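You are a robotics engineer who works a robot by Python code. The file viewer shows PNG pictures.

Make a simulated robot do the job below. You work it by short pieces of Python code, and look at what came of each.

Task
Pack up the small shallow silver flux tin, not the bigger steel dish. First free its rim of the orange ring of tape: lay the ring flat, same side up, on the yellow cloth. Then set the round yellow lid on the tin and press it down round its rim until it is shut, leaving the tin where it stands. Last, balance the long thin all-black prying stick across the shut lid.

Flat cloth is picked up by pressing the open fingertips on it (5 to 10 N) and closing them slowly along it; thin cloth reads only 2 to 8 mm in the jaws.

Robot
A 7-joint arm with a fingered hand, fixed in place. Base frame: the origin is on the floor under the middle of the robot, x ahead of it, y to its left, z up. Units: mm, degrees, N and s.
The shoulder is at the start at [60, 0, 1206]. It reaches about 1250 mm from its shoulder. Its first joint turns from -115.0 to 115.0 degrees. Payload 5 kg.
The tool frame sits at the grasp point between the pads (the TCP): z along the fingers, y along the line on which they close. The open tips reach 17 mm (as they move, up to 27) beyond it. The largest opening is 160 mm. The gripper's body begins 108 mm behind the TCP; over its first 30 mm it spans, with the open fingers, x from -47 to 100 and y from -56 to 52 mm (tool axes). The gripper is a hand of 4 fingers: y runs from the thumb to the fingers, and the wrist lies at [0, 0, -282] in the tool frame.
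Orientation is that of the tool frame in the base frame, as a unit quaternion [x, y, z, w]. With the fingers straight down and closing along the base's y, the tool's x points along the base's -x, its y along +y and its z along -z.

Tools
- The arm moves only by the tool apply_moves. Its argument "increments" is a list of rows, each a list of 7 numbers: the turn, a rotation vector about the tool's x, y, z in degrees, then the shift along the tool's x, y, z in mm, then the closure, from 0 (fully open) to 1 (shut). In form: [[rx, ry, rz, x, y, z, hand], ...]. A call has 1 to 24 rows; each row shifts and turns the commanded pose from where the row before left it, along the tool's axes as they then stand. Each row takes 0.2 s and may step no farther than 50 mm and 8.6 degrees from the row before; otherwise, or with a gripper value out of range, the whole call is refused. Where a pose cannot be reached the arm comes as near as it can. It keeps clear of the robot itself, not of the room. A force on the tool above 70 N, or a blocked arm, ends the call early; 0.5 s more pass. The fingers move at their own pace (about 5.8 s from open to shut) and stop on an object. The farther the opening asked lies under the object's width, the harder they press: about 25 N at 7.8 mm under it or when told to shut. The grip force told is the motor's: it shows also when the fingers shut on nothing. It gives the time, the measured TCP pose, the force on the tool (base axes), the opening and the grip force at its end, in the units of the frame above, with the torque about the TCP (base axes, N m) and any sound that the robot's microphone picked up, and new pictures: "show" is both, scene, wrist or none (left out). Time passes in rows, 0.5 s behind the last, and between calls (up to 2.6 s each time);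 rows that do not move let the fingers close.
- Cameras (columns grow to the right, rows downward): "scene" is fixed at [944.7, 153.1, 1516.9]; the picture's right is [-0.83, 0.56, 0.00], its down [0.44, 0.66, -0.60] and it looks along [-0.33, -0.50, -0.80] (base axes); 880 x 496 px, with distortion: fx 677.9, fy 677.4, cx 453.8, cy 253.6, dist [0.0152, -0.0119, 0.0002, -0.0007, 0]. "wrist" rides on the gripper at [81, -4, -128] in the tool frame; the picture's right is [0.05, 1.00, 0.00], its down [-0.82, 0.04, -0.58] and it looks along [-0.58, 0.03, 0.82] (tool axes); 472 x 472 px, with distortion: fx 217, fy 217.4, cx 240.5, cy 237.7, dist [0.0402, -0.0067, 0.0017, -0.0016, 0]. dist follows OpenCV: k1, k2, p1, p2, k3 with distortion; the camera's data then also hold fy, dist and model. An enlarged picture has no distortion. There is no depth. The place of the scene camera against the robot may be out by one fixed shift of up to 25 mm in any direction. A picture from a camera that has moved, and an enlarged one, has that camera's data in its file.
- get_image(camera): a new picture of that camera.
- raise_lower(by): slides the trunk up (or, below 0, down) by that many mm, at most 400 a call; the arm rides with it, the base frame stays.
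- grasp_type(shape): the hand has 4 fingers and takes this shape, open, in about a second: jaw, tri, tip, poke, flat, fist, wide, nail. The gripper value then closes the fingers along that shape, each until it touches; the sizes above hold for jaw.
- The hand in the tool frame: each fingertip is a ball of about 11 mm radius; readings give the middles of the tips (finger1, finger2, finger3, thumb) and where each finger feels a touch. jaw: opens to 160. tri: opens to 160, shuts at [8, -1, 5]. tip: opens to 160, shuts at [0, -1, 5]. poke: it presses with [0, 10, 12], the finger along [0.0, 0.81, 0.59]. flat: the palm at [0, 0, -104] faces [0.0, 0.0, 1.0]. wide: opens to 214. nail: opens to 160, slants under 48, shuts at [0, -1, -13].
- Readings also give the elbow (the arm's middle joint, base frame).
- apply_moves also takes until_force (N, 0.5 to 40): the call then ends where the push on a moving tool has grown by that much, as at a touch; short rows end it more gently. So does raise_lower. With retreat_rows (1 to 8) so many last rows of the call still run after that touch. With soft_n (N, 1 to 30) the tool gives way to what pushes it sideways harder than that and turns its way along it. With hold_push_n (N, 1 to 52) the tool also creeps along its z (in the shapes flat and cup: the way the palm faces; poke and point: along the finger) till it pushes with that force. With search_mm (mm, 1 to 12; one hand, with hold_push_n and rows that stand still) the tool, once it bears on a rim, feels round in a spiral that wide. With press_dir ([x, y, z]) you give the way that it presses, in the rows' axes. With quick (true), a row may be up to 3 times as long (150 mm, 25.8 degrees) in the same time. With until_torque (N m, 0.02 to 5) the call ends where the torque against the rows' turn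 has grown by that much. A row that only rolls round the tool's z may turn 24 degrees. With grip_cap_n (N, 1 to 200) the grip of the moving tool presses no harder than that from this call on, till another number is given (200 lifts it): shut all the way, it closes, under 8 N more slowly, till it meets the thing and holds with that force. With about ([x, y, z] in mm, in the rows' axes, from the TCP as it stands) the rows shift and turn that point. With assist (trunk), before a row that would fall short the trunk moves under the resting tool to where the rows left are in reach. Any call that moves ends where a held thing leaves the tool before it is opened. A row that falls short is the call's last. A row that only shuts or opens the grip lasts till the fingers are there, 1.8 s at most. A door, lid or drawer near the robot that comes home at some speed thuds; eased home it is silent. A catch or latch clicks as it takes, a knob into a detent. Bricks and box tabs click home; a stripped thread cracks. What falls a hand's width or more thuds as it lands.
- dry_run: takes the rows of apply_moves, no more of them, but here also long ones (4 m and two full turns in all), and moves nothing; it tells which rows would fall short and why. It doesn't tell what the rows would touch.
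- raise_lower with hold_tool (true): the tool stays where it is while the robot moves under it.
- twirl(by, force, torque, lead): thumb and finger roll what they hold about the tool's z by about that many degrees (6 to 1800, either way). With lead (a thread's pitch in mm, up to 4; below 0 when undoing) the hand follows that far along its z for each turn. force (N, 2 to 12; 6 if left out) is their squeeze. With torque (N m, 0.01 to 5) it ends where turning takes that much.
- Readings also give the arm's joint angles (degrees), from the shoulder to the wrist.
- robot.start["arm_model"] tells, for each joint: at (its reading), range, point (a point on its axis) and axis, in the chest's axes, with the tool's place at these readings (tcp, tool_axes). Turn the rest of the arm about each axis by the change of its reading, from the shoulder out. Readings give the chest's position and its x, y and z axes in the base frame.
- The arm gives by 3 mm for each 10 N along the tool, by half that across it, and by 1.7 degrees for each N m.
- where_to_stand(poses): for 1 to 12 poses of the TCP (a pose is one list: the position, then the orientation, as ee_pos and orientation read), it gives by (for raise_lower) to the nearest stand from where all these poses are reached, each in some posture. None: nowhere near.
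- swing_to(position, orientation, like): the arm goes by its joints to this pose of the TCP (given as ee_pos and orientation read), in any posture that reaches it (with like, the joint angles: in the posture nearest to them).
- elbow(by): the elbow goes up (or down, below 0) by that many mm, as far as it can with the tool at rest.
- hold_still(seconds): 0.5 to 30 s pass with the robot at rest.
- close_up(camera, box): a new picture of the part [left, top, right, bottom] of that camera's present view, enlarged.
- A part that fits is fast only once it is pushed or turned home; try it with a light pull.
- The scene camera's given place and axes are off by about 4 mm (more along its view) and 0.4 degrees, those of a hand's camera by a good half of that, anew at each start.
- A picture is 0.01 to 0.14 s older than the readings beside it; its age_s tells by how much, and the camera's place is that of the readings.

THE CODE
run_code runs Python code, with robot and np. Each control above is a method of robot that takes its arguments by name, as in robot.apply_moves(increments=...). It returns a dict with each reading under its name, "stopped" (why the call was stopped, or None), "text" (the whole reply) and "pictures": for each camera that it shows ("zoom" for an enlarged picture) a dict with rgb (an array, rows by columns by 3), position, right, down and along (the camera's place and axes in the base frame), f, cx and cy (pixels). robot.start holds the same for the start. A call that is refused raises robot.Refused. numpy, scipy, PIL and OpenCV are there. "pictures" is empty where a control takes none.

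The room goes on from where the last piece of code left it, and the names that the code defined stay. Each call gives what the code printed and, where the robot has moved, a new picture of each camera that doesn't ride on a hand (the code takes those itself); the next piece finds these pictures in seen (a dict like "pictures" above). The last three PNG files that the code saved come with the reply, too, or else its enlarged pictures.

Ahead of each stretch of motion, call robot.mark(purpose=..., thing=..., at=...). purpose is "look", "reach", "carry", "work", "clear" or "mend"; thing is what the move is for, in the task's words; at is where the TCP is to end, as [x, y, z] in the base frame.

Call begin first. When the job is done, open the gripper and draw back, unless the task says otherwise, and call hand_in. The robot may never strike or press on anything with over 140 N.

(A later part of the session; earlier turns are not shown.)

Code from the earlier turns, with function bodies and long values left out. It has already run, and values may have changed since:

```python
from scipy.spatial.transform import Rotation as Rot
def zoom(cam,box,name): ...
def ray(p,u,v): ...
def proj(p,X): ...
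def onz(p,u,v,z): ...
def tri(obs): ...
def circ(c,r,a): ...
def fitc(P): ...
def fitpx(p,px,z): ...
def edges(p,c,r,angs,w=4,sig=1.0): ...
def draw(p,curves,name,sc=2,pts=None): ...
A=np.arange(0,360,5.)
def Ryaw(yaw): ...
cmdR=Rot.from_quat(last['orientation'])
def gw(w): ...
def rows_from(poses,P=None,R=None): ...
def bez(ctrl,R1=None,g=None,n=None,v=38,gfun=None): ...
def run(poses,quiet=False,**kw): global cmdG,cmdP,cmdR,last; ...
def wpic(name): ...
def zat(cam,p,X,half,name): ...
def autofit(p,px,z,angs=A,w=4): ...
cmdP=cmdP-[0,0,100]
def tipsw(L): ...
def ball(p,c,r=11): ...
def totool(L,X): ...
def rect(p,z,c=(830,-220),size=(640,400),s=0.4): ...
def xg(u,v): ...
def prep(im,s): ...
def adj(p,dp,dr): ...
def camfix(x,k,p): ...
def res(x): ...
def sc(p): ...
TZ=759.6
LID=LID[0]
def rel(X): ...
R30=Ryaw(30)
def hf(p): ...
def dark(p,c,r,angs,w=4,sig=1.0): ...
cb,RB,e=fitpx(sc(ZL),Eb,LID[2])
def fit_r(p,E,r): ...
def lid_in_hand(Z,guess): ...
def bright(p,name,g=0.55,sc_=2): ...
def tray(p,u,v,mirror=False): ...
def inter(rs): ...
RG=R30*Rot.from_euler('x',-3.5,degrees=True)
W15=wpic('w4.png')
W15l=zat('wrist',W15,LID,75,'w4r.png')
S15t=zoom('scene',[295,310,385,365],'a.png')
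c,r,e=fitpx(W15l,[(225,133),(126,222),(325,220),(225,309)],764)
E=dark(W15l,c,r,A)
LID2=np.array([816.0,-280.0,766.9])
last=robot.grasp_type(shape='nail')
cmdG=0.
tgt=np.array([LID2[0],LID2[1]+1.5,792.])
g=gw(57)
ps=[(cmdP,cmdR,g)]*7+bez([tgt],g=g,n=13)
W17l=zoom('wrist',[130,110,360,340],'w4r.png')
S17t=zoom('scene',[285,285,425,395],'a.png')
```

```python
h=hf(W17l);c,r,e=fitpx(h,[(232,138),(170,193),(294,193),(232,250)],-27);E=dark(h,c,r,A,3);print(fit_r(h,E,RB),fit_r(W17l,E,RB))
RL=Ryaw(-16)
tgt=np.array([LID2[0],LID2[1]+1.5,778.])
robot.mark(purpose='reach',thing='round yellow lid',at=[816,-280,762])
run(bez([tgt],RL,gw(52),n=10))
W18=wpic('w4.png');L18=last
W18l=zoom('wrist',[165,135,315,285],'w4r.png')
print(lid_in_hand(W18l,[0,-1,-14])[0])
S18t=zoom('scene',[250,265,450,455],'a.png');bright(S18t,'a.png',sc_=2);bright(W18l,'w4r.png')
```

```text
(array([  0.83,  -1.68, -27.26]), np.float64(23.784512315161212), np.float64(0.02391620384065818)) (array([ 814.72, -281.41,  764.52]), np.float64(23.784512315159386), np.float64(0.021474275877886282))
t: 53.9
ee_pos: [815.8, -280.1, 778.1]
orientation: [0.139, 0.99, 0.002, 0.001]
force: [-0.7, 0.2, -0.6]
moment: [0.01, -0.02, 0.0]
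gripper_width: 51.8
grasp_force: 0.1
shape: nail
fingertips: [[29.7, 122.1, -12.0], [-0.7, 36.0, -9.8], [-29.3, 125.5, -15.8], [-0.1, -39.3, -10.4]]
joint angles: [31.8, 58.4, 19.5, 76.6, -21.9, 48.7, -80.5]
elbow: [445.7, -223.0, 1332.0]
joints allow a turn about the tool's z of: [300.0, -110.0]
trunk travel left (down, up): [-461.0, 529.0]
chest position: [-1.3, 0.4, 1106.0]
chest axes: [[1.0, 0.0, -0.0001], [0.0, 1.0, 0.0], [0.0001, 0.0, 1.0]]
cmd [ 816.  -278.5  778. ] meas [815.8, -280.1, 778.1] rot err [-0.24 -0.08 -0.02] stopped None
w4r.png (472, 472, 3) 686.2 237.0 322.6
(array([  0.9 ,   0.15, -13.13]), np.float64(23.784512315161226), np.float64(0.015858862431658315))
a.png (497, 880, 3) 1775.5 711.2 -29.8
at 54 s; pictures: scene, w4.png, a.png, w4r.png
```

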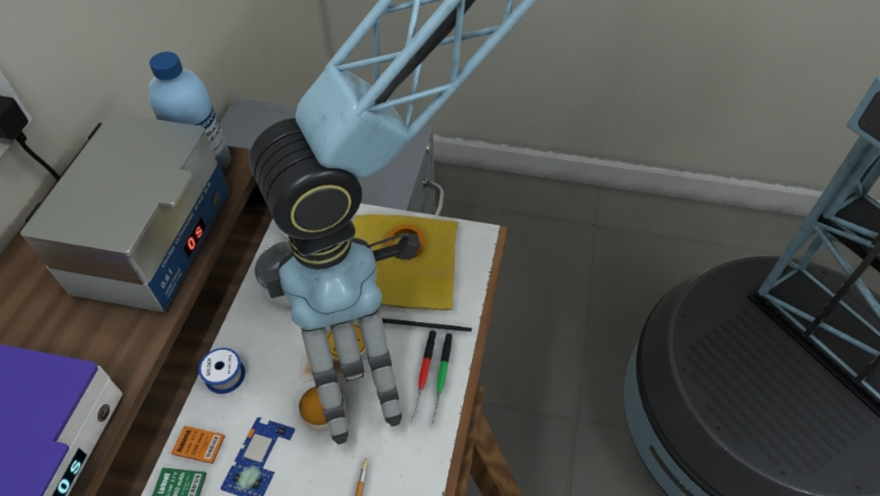

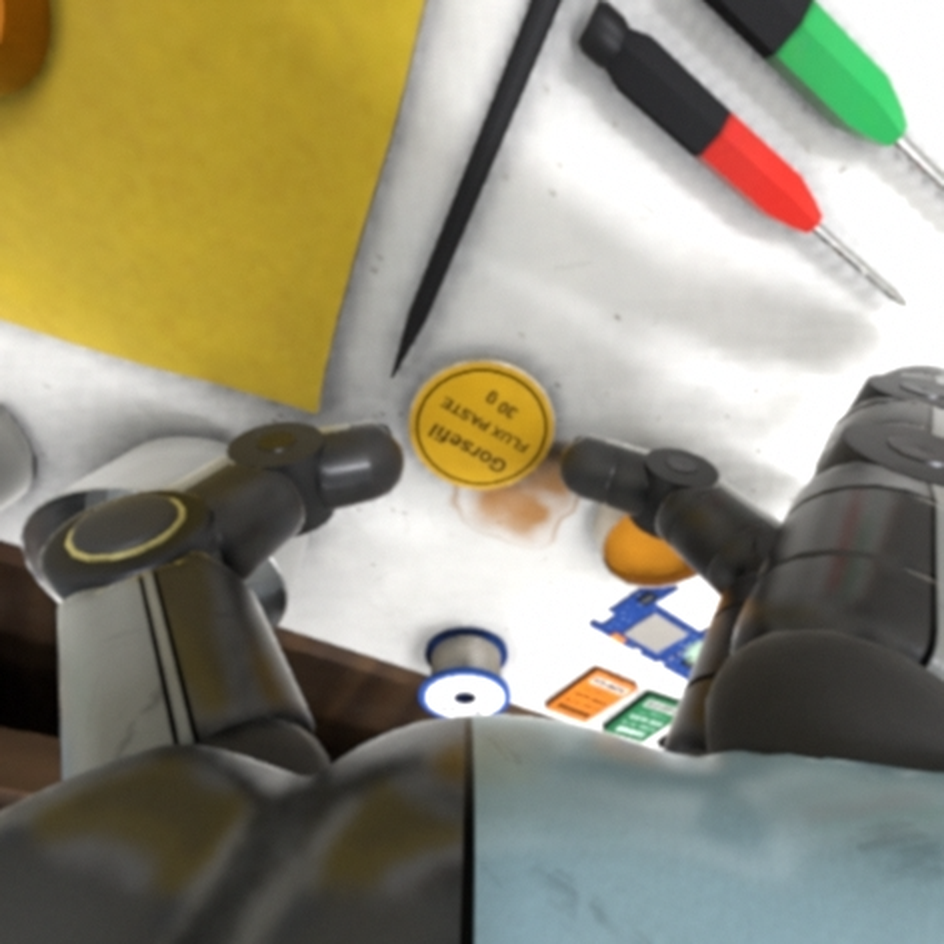

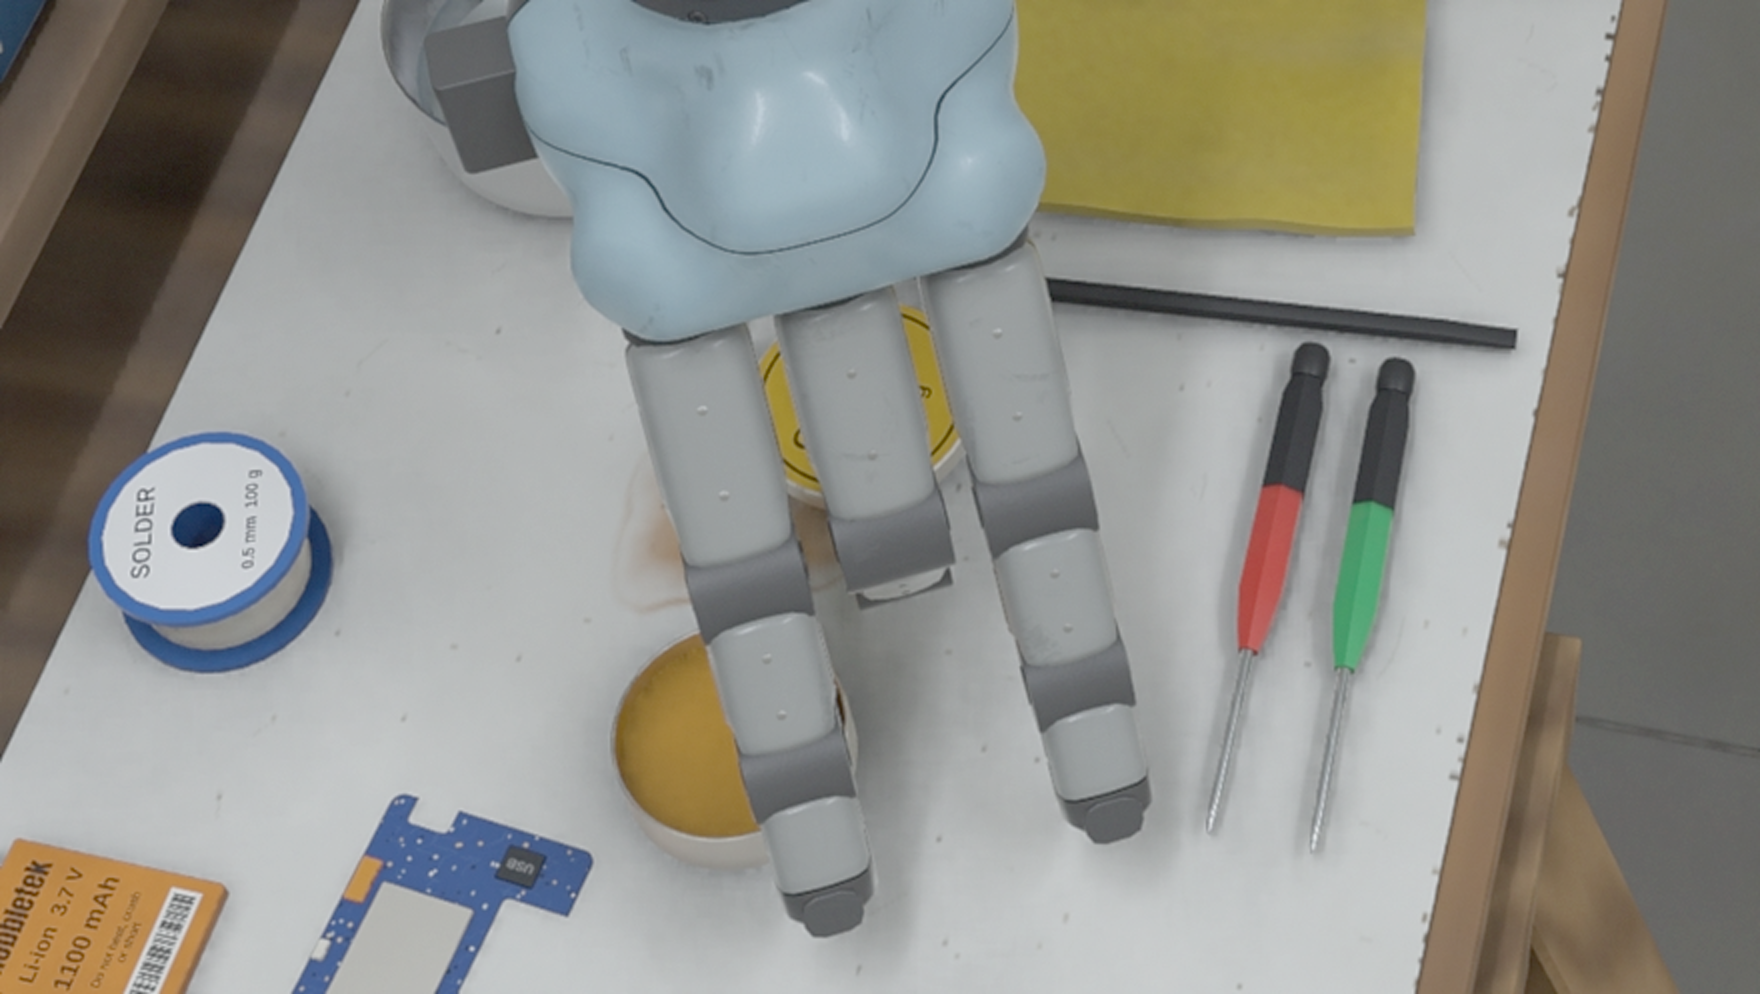

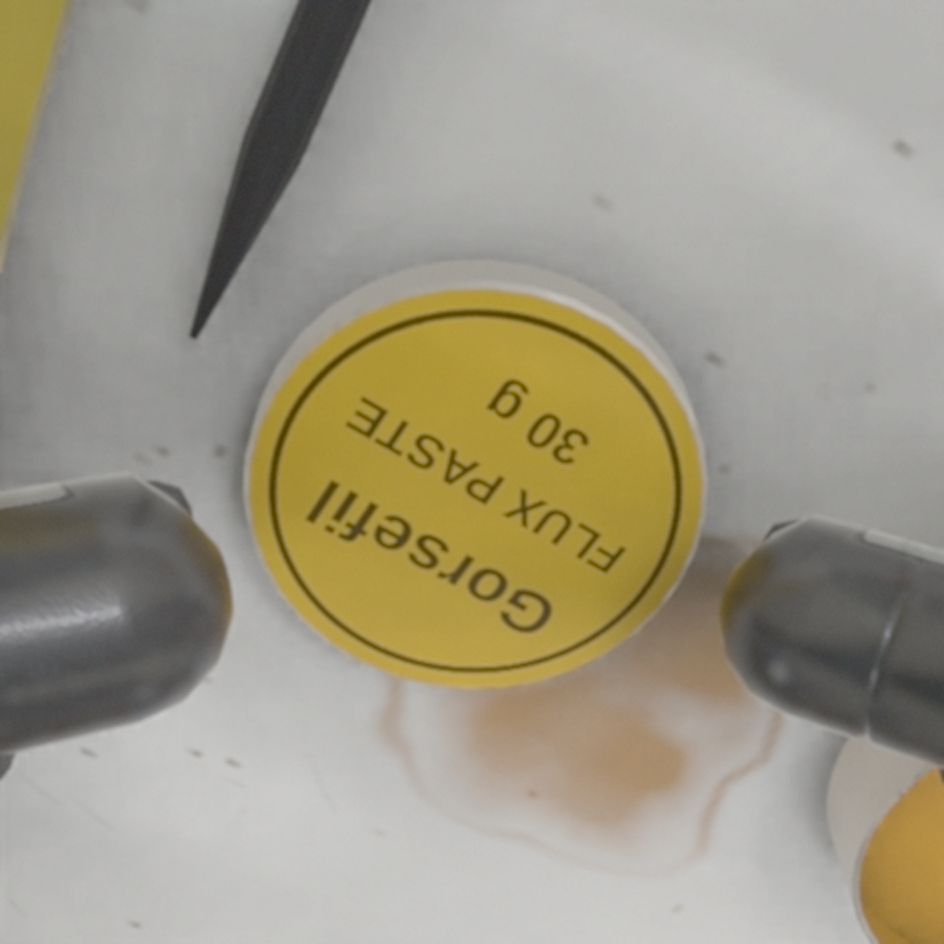

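```python
tgt=cmdP+RL.apply([0.7,-0.8,0])-[0,0,7]
robot.mark(purpose='reach',thing='round yellow lid',at=[float(tgt[0]),float(tgt[1]),762])
run(bez([tgt],n=3)+[(tgt-[0,0,1.2*k],cmdR,cmdG) for k in range(1,13)],until_force=4)
W19=wpic('w4.png');L19=last
W19l=zoom('wrist',[165,150,315,300],'w4r.png')
print(lid_in_hand(W19l,[0,-.4,1.5])[0])
S19t=zoom('scene',[250,265,450,455],'a.png');bright(S19t,'a.png',sc_=1);bright(W19l,'w4r.png')
```

```text
t: 56.9
ee_pos: [815.8, -279.9, 762.2]
orientation: [0.138, 0.99, 0.002, 0.001]
force: [-0.4, -0.3, 2.3]
moment: [0.02, 0.01, -0.04]
gripper_width: 51.3
grasp_force: 0.1
shape: nail
fingertips: [[29.7, 122.1, -12.0], [-0.7, 36.0, -9.8], [-29.3, 125.5, -15.8], [-0.1, -39.3, -10.4]]
touch: [-, [0.0, 32.0, 2.9], -, [0.4, -33.0, 2.2]]
joint angles: [31.7, 59.5, 19.1, 76.4, -22.1, 47.8, -80.5]
elbow: [449.8, -221.3, 1325.8]
joints allow a turn about the tool's z of: [300.0, -110.0]
trunk travel left (down, up): [-461.0, 529.0]
chest position: [-1.3, 0.4, 1106.0]
chest axes: [[1.0, 0.0, -0.0001], [0.0, 1.0, 0.0001], [0.0001, -0.0001, 1.0]]
stopped in row 13: the force on the tool changed by as much as was asked; the commanded pose now lies on the row's line, as far along as the tool got
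cmd [ 815.8 -279.9  762.2] meas [815.8, -279.9, 762.2] rot err [-0.24 -0.08 -0.13] stopped stopped in row 13: the force on the tool changed by as much as was asked; the commanded pose now lies on the row's line, as far along as the tool got
w4r.png (472, 472, 3) 686.2 237.0 275.8
(array([ 0.79, -0.1 ,  2.13]), np.float64(23.78451231516123), np.float64(0.019966307534452752))
a.png (497, 880, 3) 1775.5 711.2 -29.8
at 57 s; pictures: scene, w4.png, a.png, w4r.png
```

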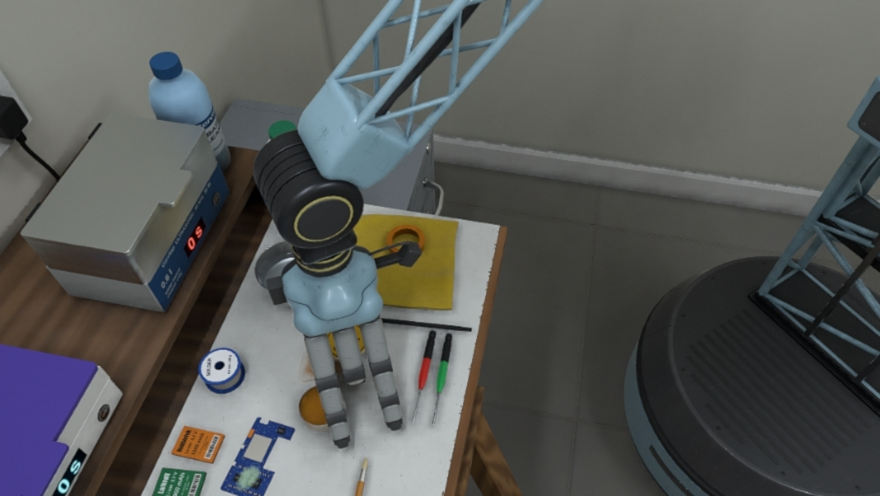

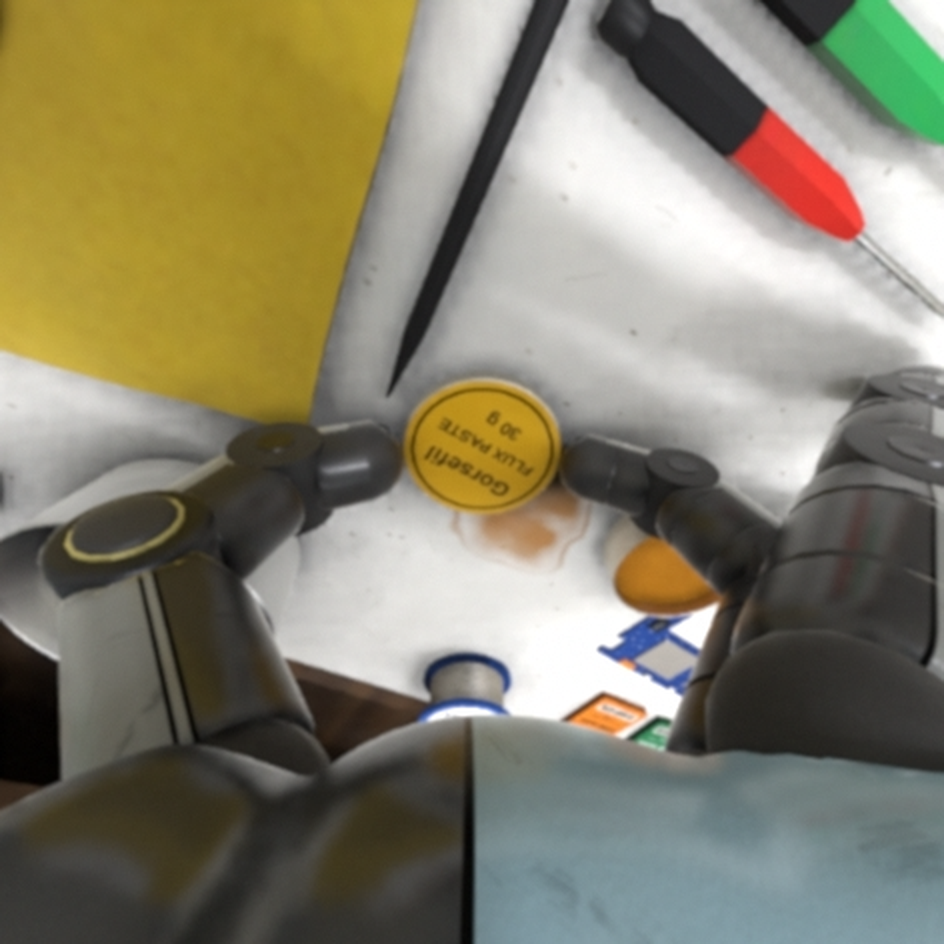

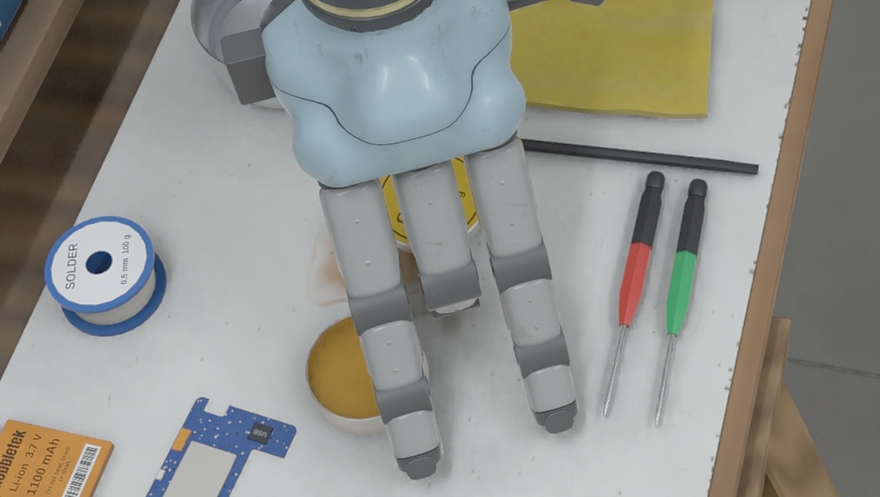

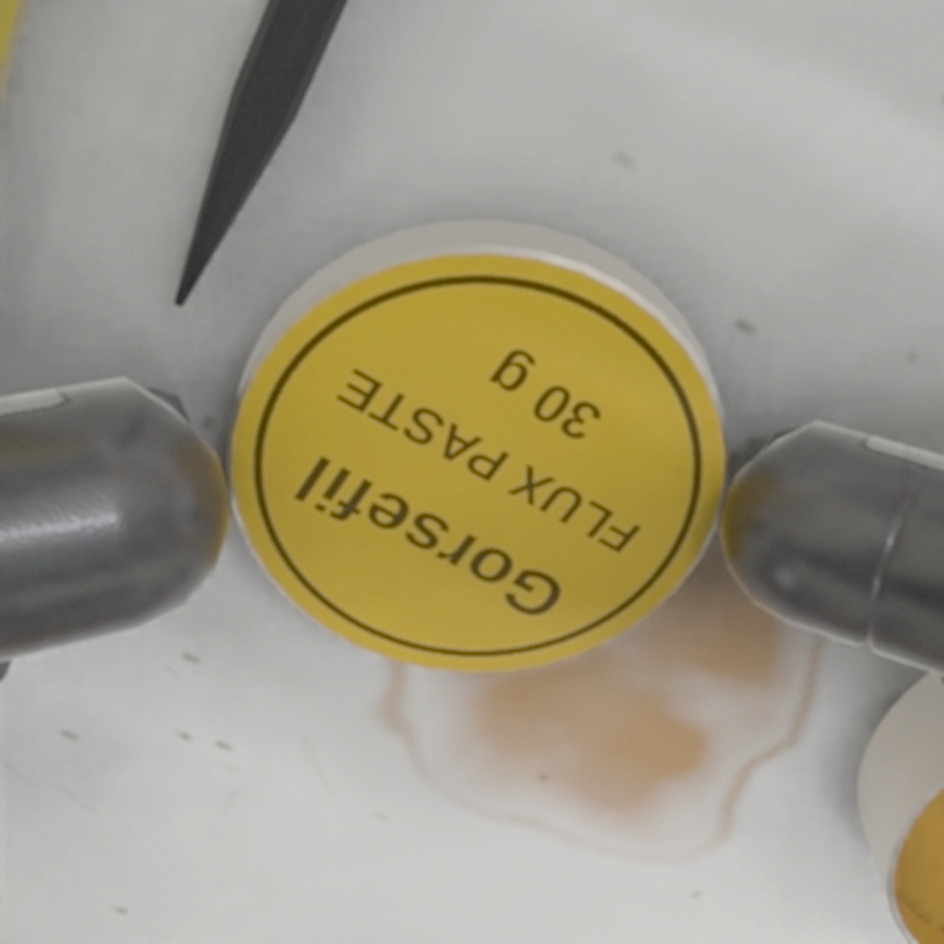

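```python
robot.mark(purpose='reach',thing='round yellow lid',at=[float(v) for v in cmdP-[0,0,3]])
dx=RL.apply([0.6,0,0])
ps=[(cmdP+dx*min(k,4)/4-[0,0,0.85*min(k,4)],cmdR,1.0) for k in range(1,10)]
run(ps,grip_cap_n=6)
W20=wpic('w4.png');L20=last
W20l=zoom('wrist',[165,150,315,300],'w4r.png')
print(lid_in_hand(W20l,[0.5,-.2,4.5])[0]);bright(W20l,'w4r.png')
```

```text
t: 59.3
ee_pos: [814.4, -278.3, 761.9]
orientation: [0.137, 0.99, 0.01, 0.003]
force: [0.7, 1.3, 7.9]
mean force: [0.79, 1.09, 6.88]
moment: [0.55, -0.2, 0.04]
gripper_width: 47.1
grasp_force: 4.8
shape: nail
fingertips: [[29.3, 112.9, -4.4], [0.4, 32.8, -12.9], [-30.0, 110.5, -2.6], [0.1, -35.3, -13.1]]
touch: [[29.9, 113.5, 4.2], [1.0, 27.4, -1.9], [-30.3, 109.7, 3.7], [0.3, -28.0, -2.6]]
joint angles: [32.4, 59.6, 19.8, 76.6, -21.7, 47.4, -81.2]
elbow: [450.4, -227.1, 1325.8]
joints allow a turn about the tool's z of: [300.0, -110.0]
trunk travel left (down, up): [-461.0, 529.0]
chest position: [-1.6, 0.6, 1106.1]
chest axes: [[1.0, 0.0001, 0.0003], [-0.0001, 1.0, -0.0001], [-0.0003, 0.0001, 1.0]]
cmd [ 815.22 -279.73  758.8 ] meas [814.4, -278.3, 761.9] rot err [-1.18 -0.18 -0.24] stopped None
w4r.png (472, 472, 3) 686.2 237.0 275.8
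(array([ 0.72, -0.13,  2.46]), np.float64(23.784512315161212), np.float64(0.09804561518951604))
at 59 s; pictures: scene, w4.png, w4r.png
```

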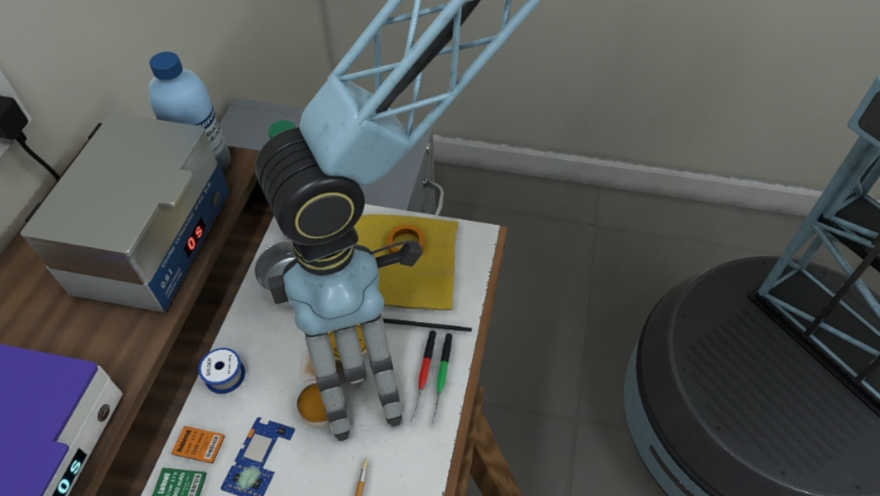

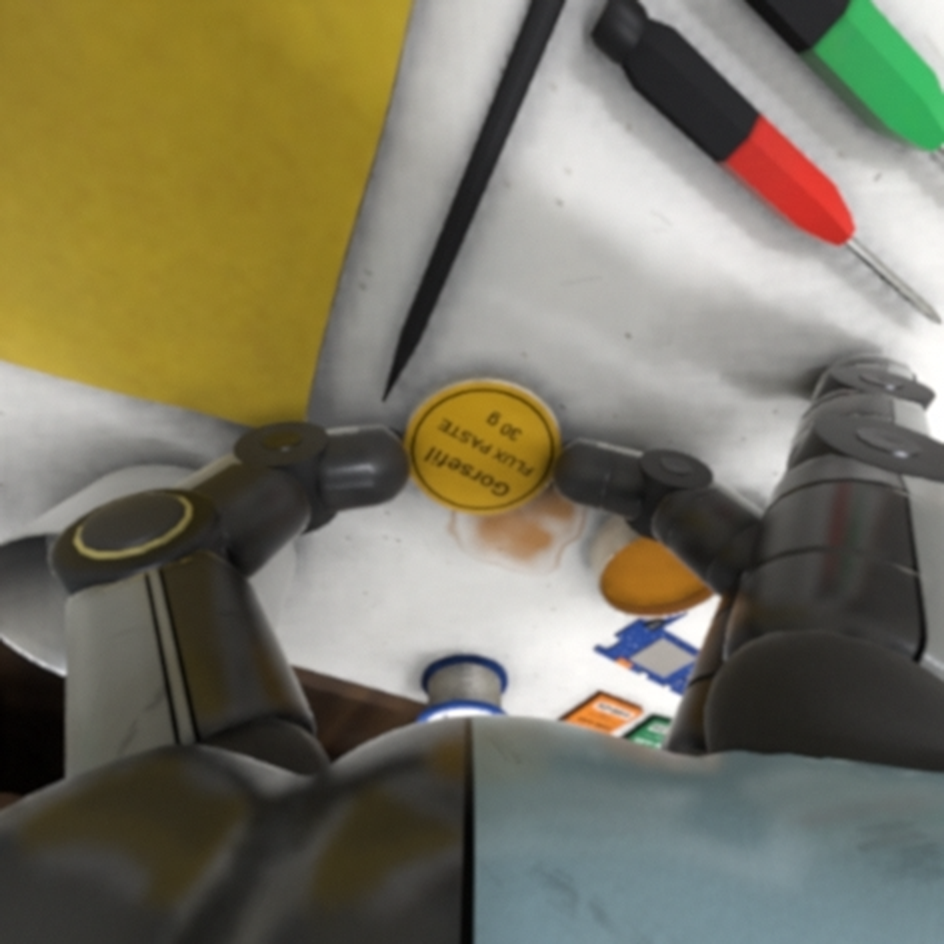

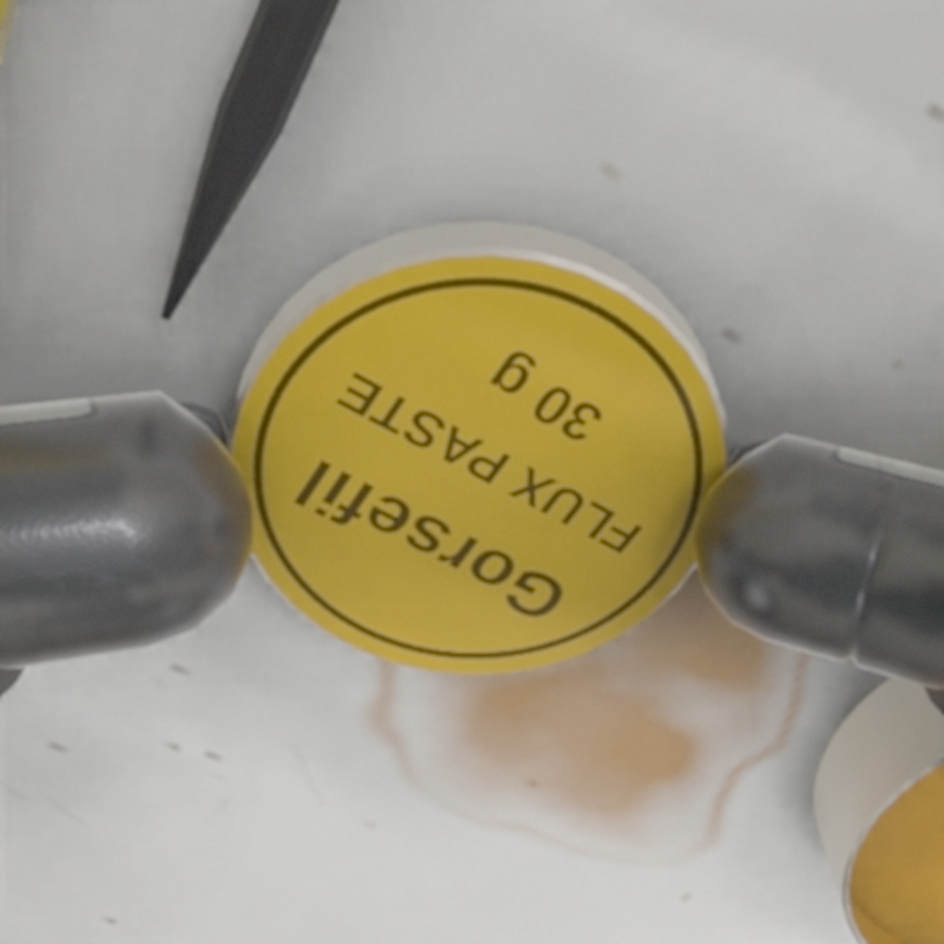

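```python
S20=zoom('scene',[280,365,420,455],'a.png');bright(S20,'a.png',sc_=2)
ZT3=zoom('scene',[280,365,362,447],'zt.png')
draw(sc(ZT3),[circ(np.array([881.2,-216.5,TZ+16.5]),26,A)],'zt.png',sc=1)
W20f=zoom('wrist',[280,150,470,340],'b.png');bright(W20f,'b.png')
```

```text
a.png (497, 880, 3) 3747.5 1012.5 -615.2
zt.png (497, 880, 3) 4116.2 1244.7 -675.8
b.png (472, 472, 3) 544.5 -92.7 218.5
at 59 s; pictures: a.png, zt.png, b.png
```

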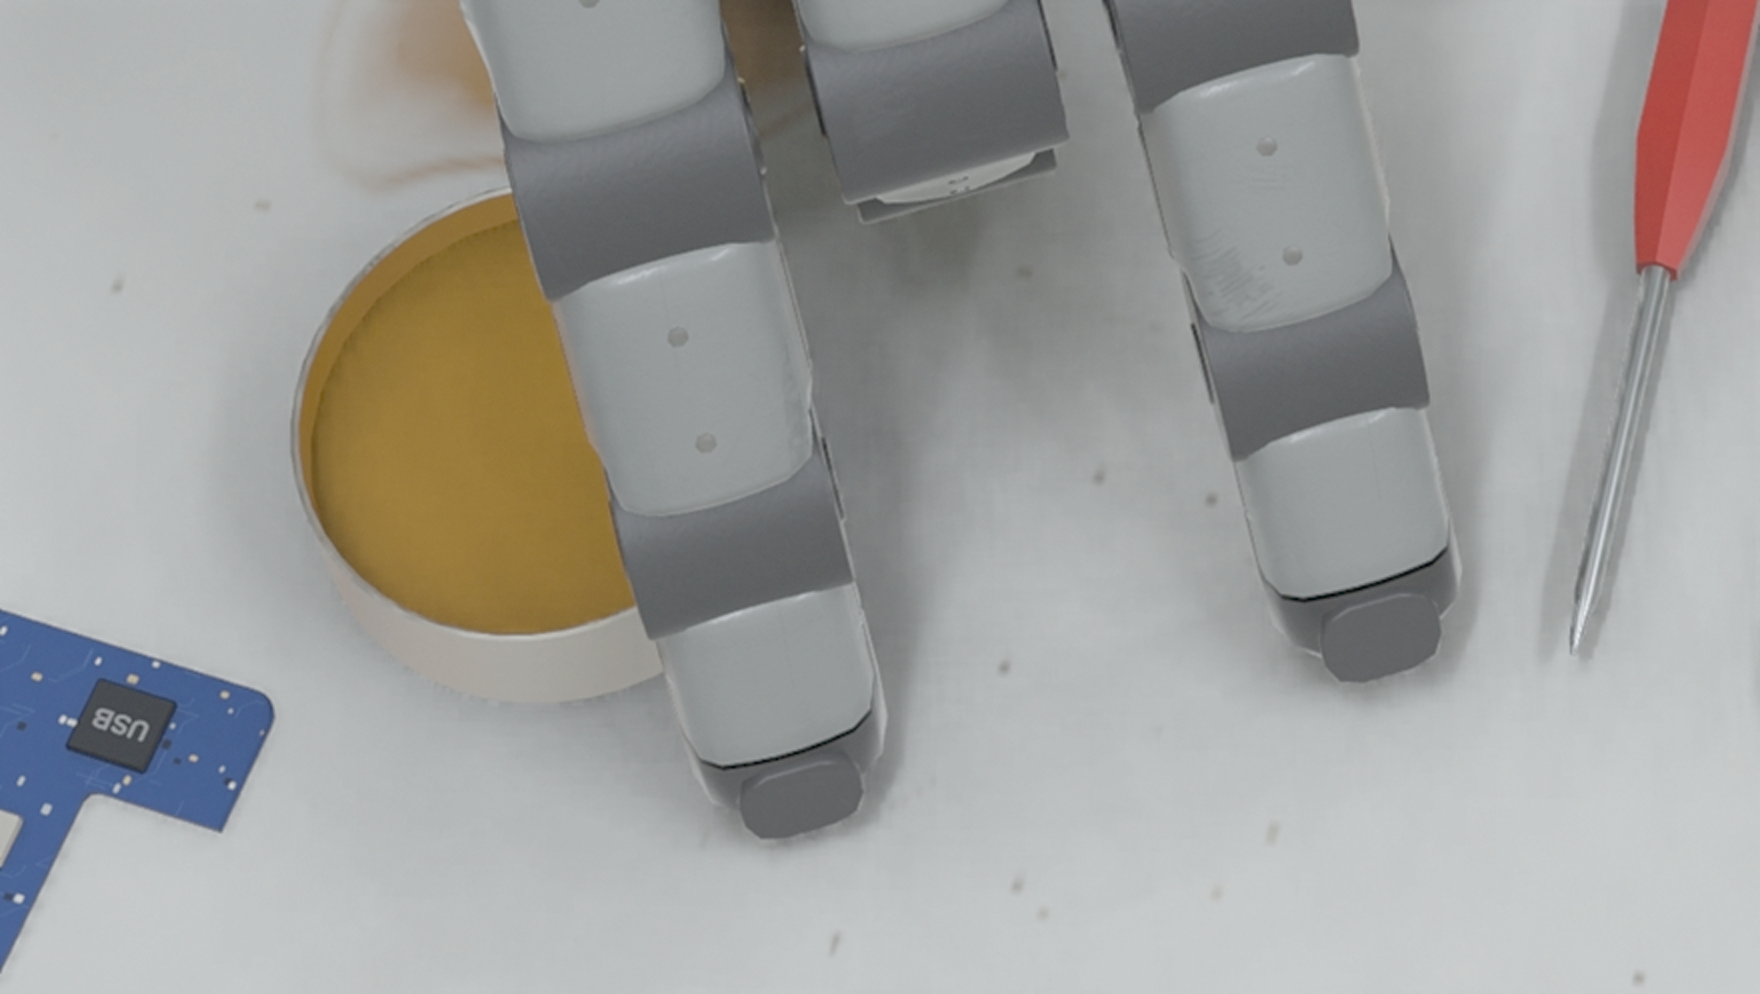

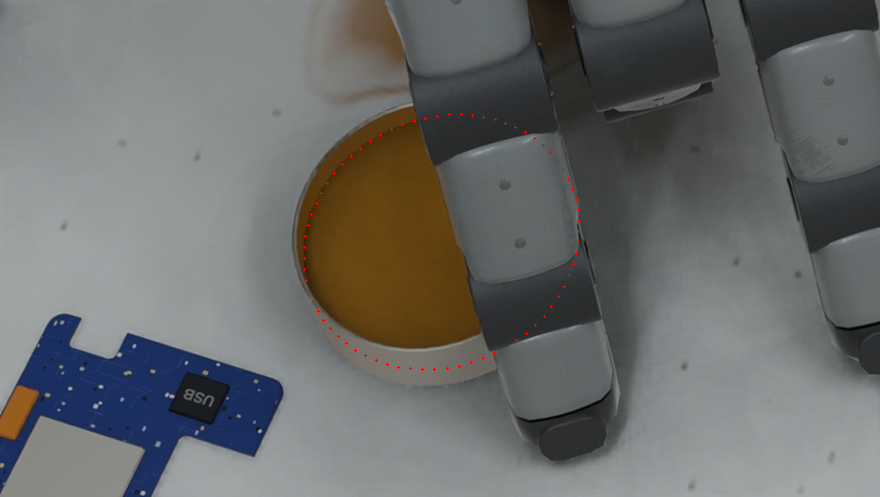

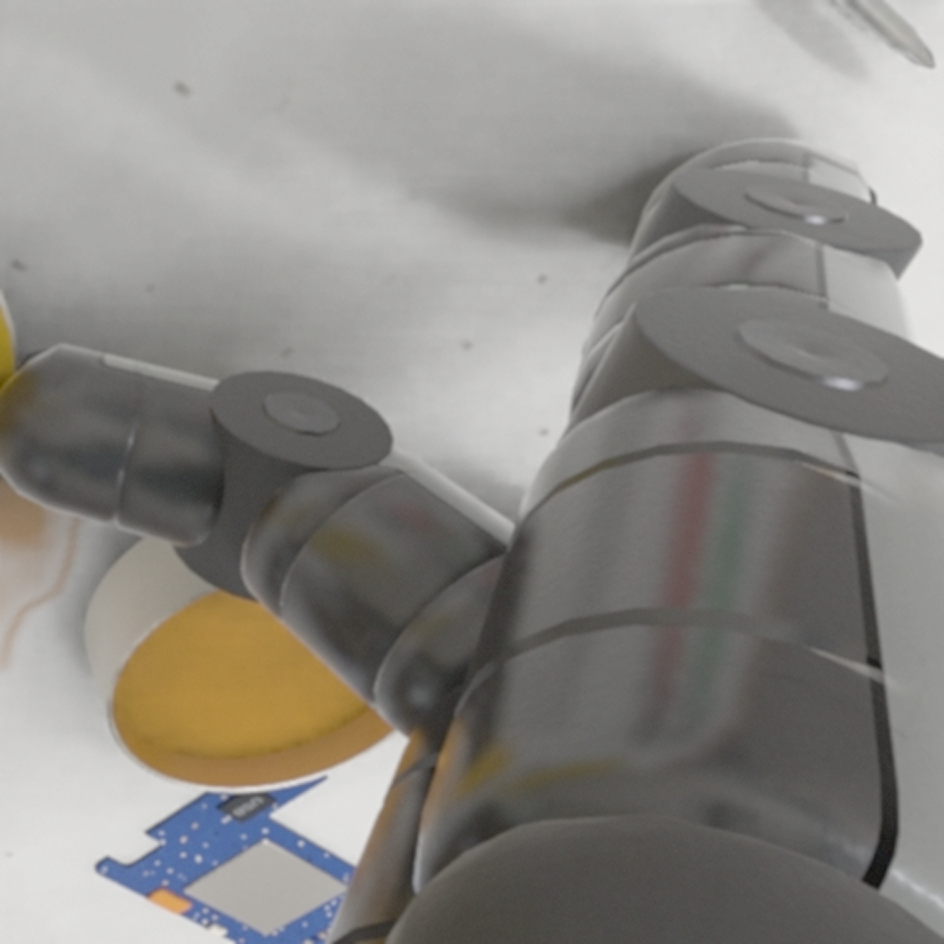

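```python
robot.mark(purpose='carry',thing='round yellow lid',at=[881,-221,785])
P0=cmdP.copy()
ps=[(P0+RL.apply([x_,y_,-z_]),cmdR,1.0) for x_,y_,z_ in [(0.5,1,2),(1.5,3.5,4),(3,6.5,6),(4,9,7.5)]]
run(ps,grip_cap_n=6)
W21=wpic('w4.png');L21=last
W21l=zoom('wrist',[165,150,315,300],'w4r.png')
print(lid_in_hand(W21l,[0.7,-.2,2.5])[0]);bright(W21l,'w4r.png')
S21=zoom('scene',[280,365,420,455],'a.png');bright(S21,'a.png',sc_=1)
```

```text
t: 60.6
ee_pos: [814.5, -271.5, 767.9]
orientation: [0.141, 0.99, 0.004, 0.003]
force: [1.1, -0.2, 3.0]
moment: [0.25, -0.18, -0.09]
gripper_width: 47.1
grasp_force: 4.7
shape: nail
fingertips: [[30.2, 112.2, -3.9], [0.4, 32.8, -12.9], [-30.4, 105.6, -0.8], [0.1, -35.3, -13.1]]
touch: [-, [1.8, 26.7, -1.8], [-29.7, 105.2, 7.9], [0.8, -27.5, -2.9]]
joint angles: [31.5, 58.7, 19.3, 77.6, -21.8, 47.2, -79.8]
elbow: [447.7, -219.3, 1331.7]
joints allow a turn about the tool's z of: [300.0, -110.0]
trunk travel left (down, up): [-461.0, 529.0]
chest position: [-1.4, 0.3, 1106.0]
chest axes: [[1.0, -0.0002, 0.0], [0.0002, 1.0, 0.0002], [0.0, -0.0002, 1.0]]
cmd [ 813.86 -269.98  766.3 ] meas [814.5, -271.5, 767.9] rot err [-0.5  -0.28  0.21] stopped None
w4r.png (472, 472, 3) 686.2 237.0 275.8
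(array([ 0.76, -0.13,  2.45]), np.float64(23.784512315161212), np.float64(0.10239230572687867))
a.png (497, 880, 3) 3747.5 1012.5 -615.2
at 61 s; pictures: scene, w4.png, w4r.png, a.png
```

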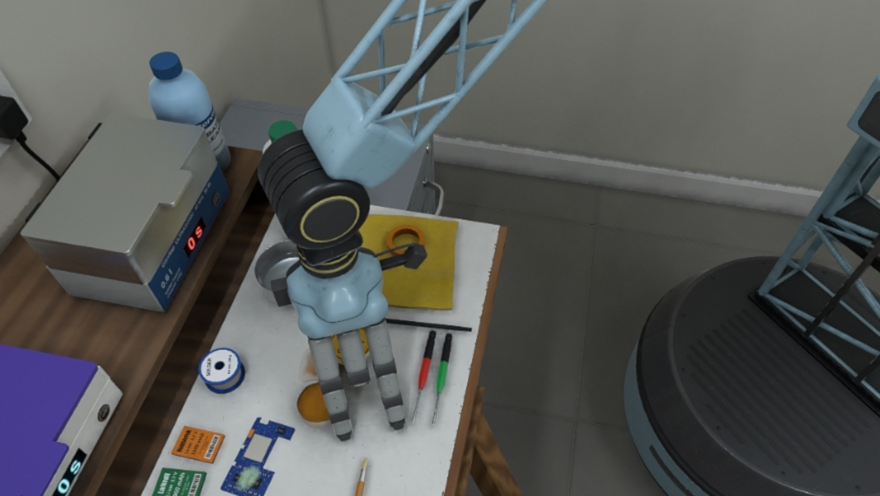

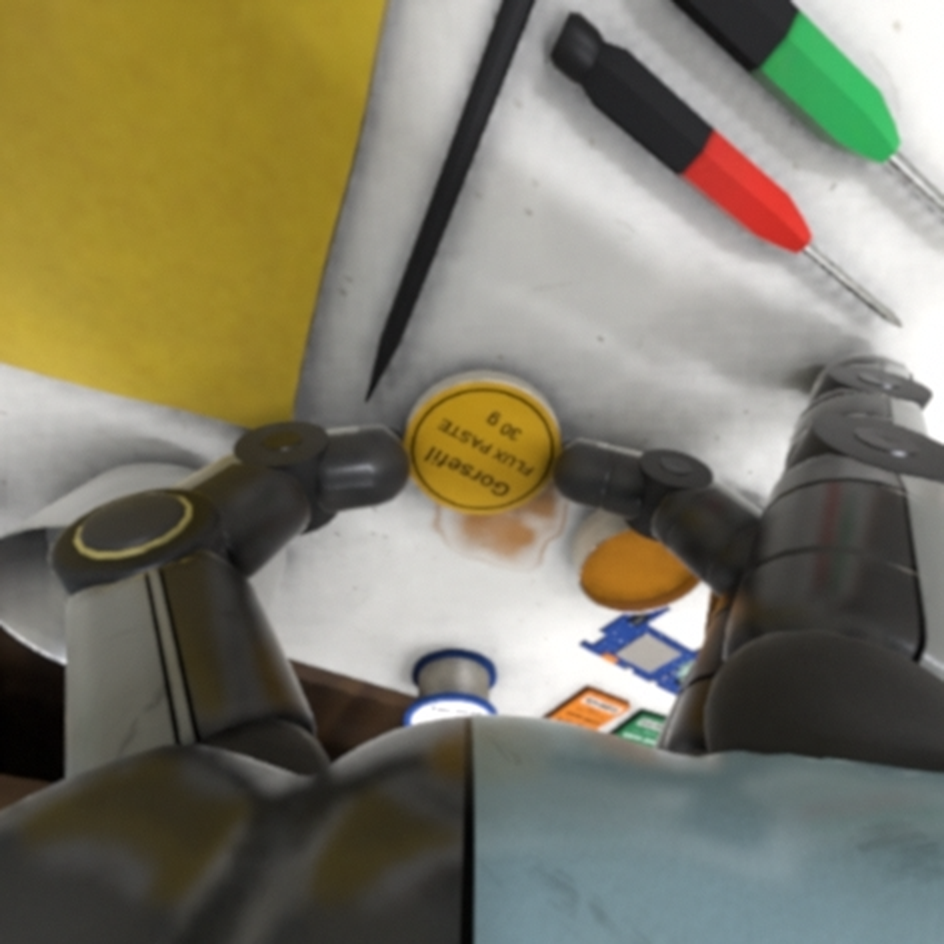

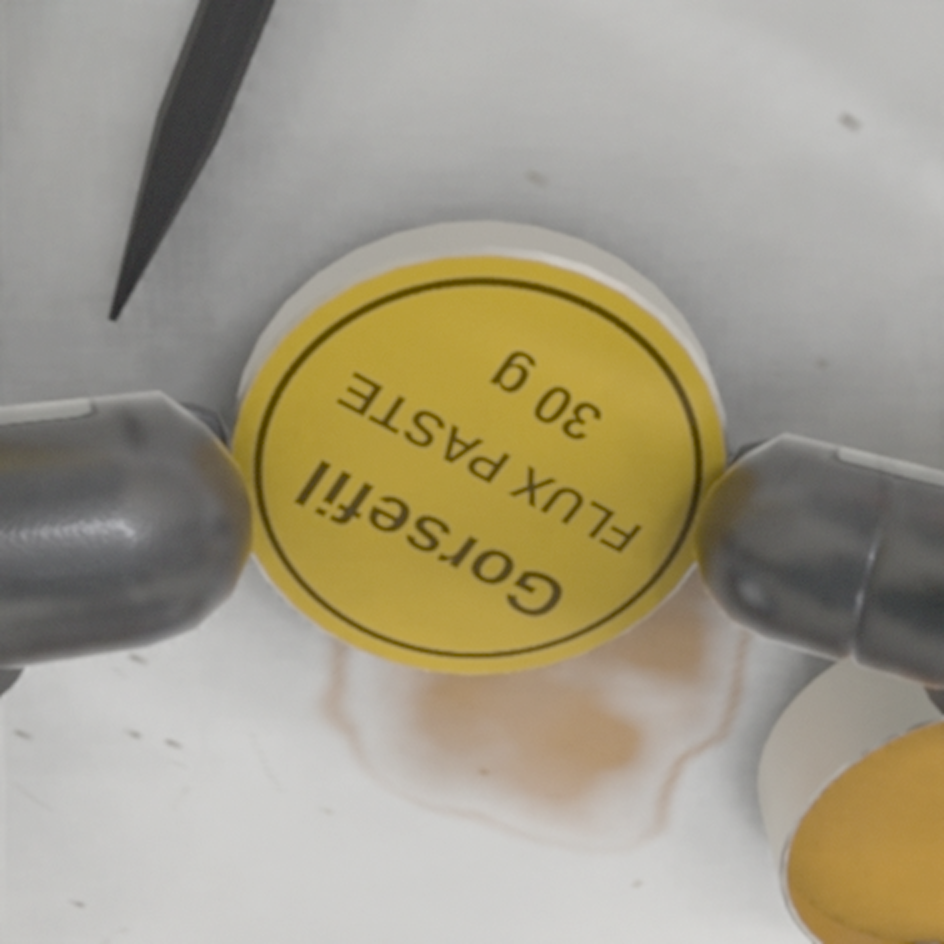

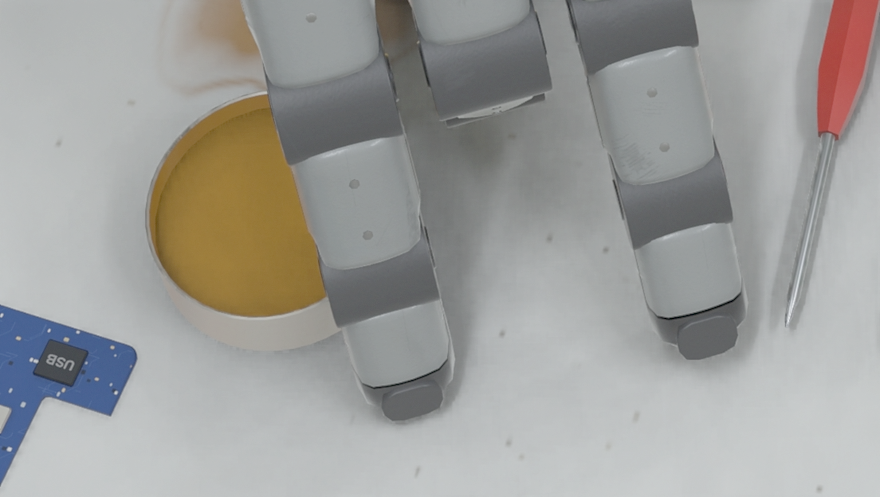

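```python
robot.mark(purpose='carry',thing='round yellow lid',at=[881,-221,785])
P0=cmdP.copy()
ps=[(P0+RL.apply([x_,y_,-z_]),cmdR,1.0) for x_,y_,z_ in [(2,4,7),(4,10,17),(4,15,26),(2,18,32),(0,20,35)]]
run(ps,grip_cap_n=6)
W22=wpic('w4.png');L22=last
W22l=zoom('wrist',[190,160,350,320],'w4r.png')
print(lid_in_hand(W22l,[0.7,-.2,2.5])[0]);bright(W22l,'w4r.png')
S22=zoom('scene',[280,365,362,447],'zt.png')
```

```text
t: 61.9
ee_pos: [819.8, -250.8, 802.7]
orientation: [0.139, 0.99, 0.0, -0.001]
force: [-1.3, -0.5, 0.2]
moment: [0.01, 0.01, 0.0]
gripper_width: 47.1
grasp_force: 5.3
shape: nail
fingertips: [[30.2, 112.2, -3.9], [0.4, 32.8, -12.9], [-29.7, 102.5, -0.5], [0.1, -35.3, -13.1]]
touch: [-, [0.0, 26.6, -1.9], -, [1.0, -27.8, -3.1]]
joint angles: [30.1, 56.0, 19.6, 78.0, -21.3, 49.7, -78.6]
elbow: [445.0, -205.8, 1349.2]
joints allow a turn about the tool's z of: [300.0, -110.0]
trunk travel left (down, up): [-461.0, 529.0]
chest position: [-1.3, 0.4, 1106.0]
chest axes: [[1.0, 0.0, -0.0001], [0.0, 1.0, 0.0001], [0.0001, -0.0001, 1.0]]
cmd [ 819.37 -250.76  801.3 ] meas [819.8, -250.8, 802.7] rot err [ 0.02  0.11 -0.02] stopped None
w4r.png (472, 472, 3) 643.9 149.2 229.6
(array([ 0.76, -0.13,  2.47]), np.float64(23.78451231516122), np.float64(0.10259840339348822))
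zt.png (497, 880, 3) 4116.2 1244.7 -675.8
at 62 s; pictures: scene, w4.png, w4r.png, zt.png
```

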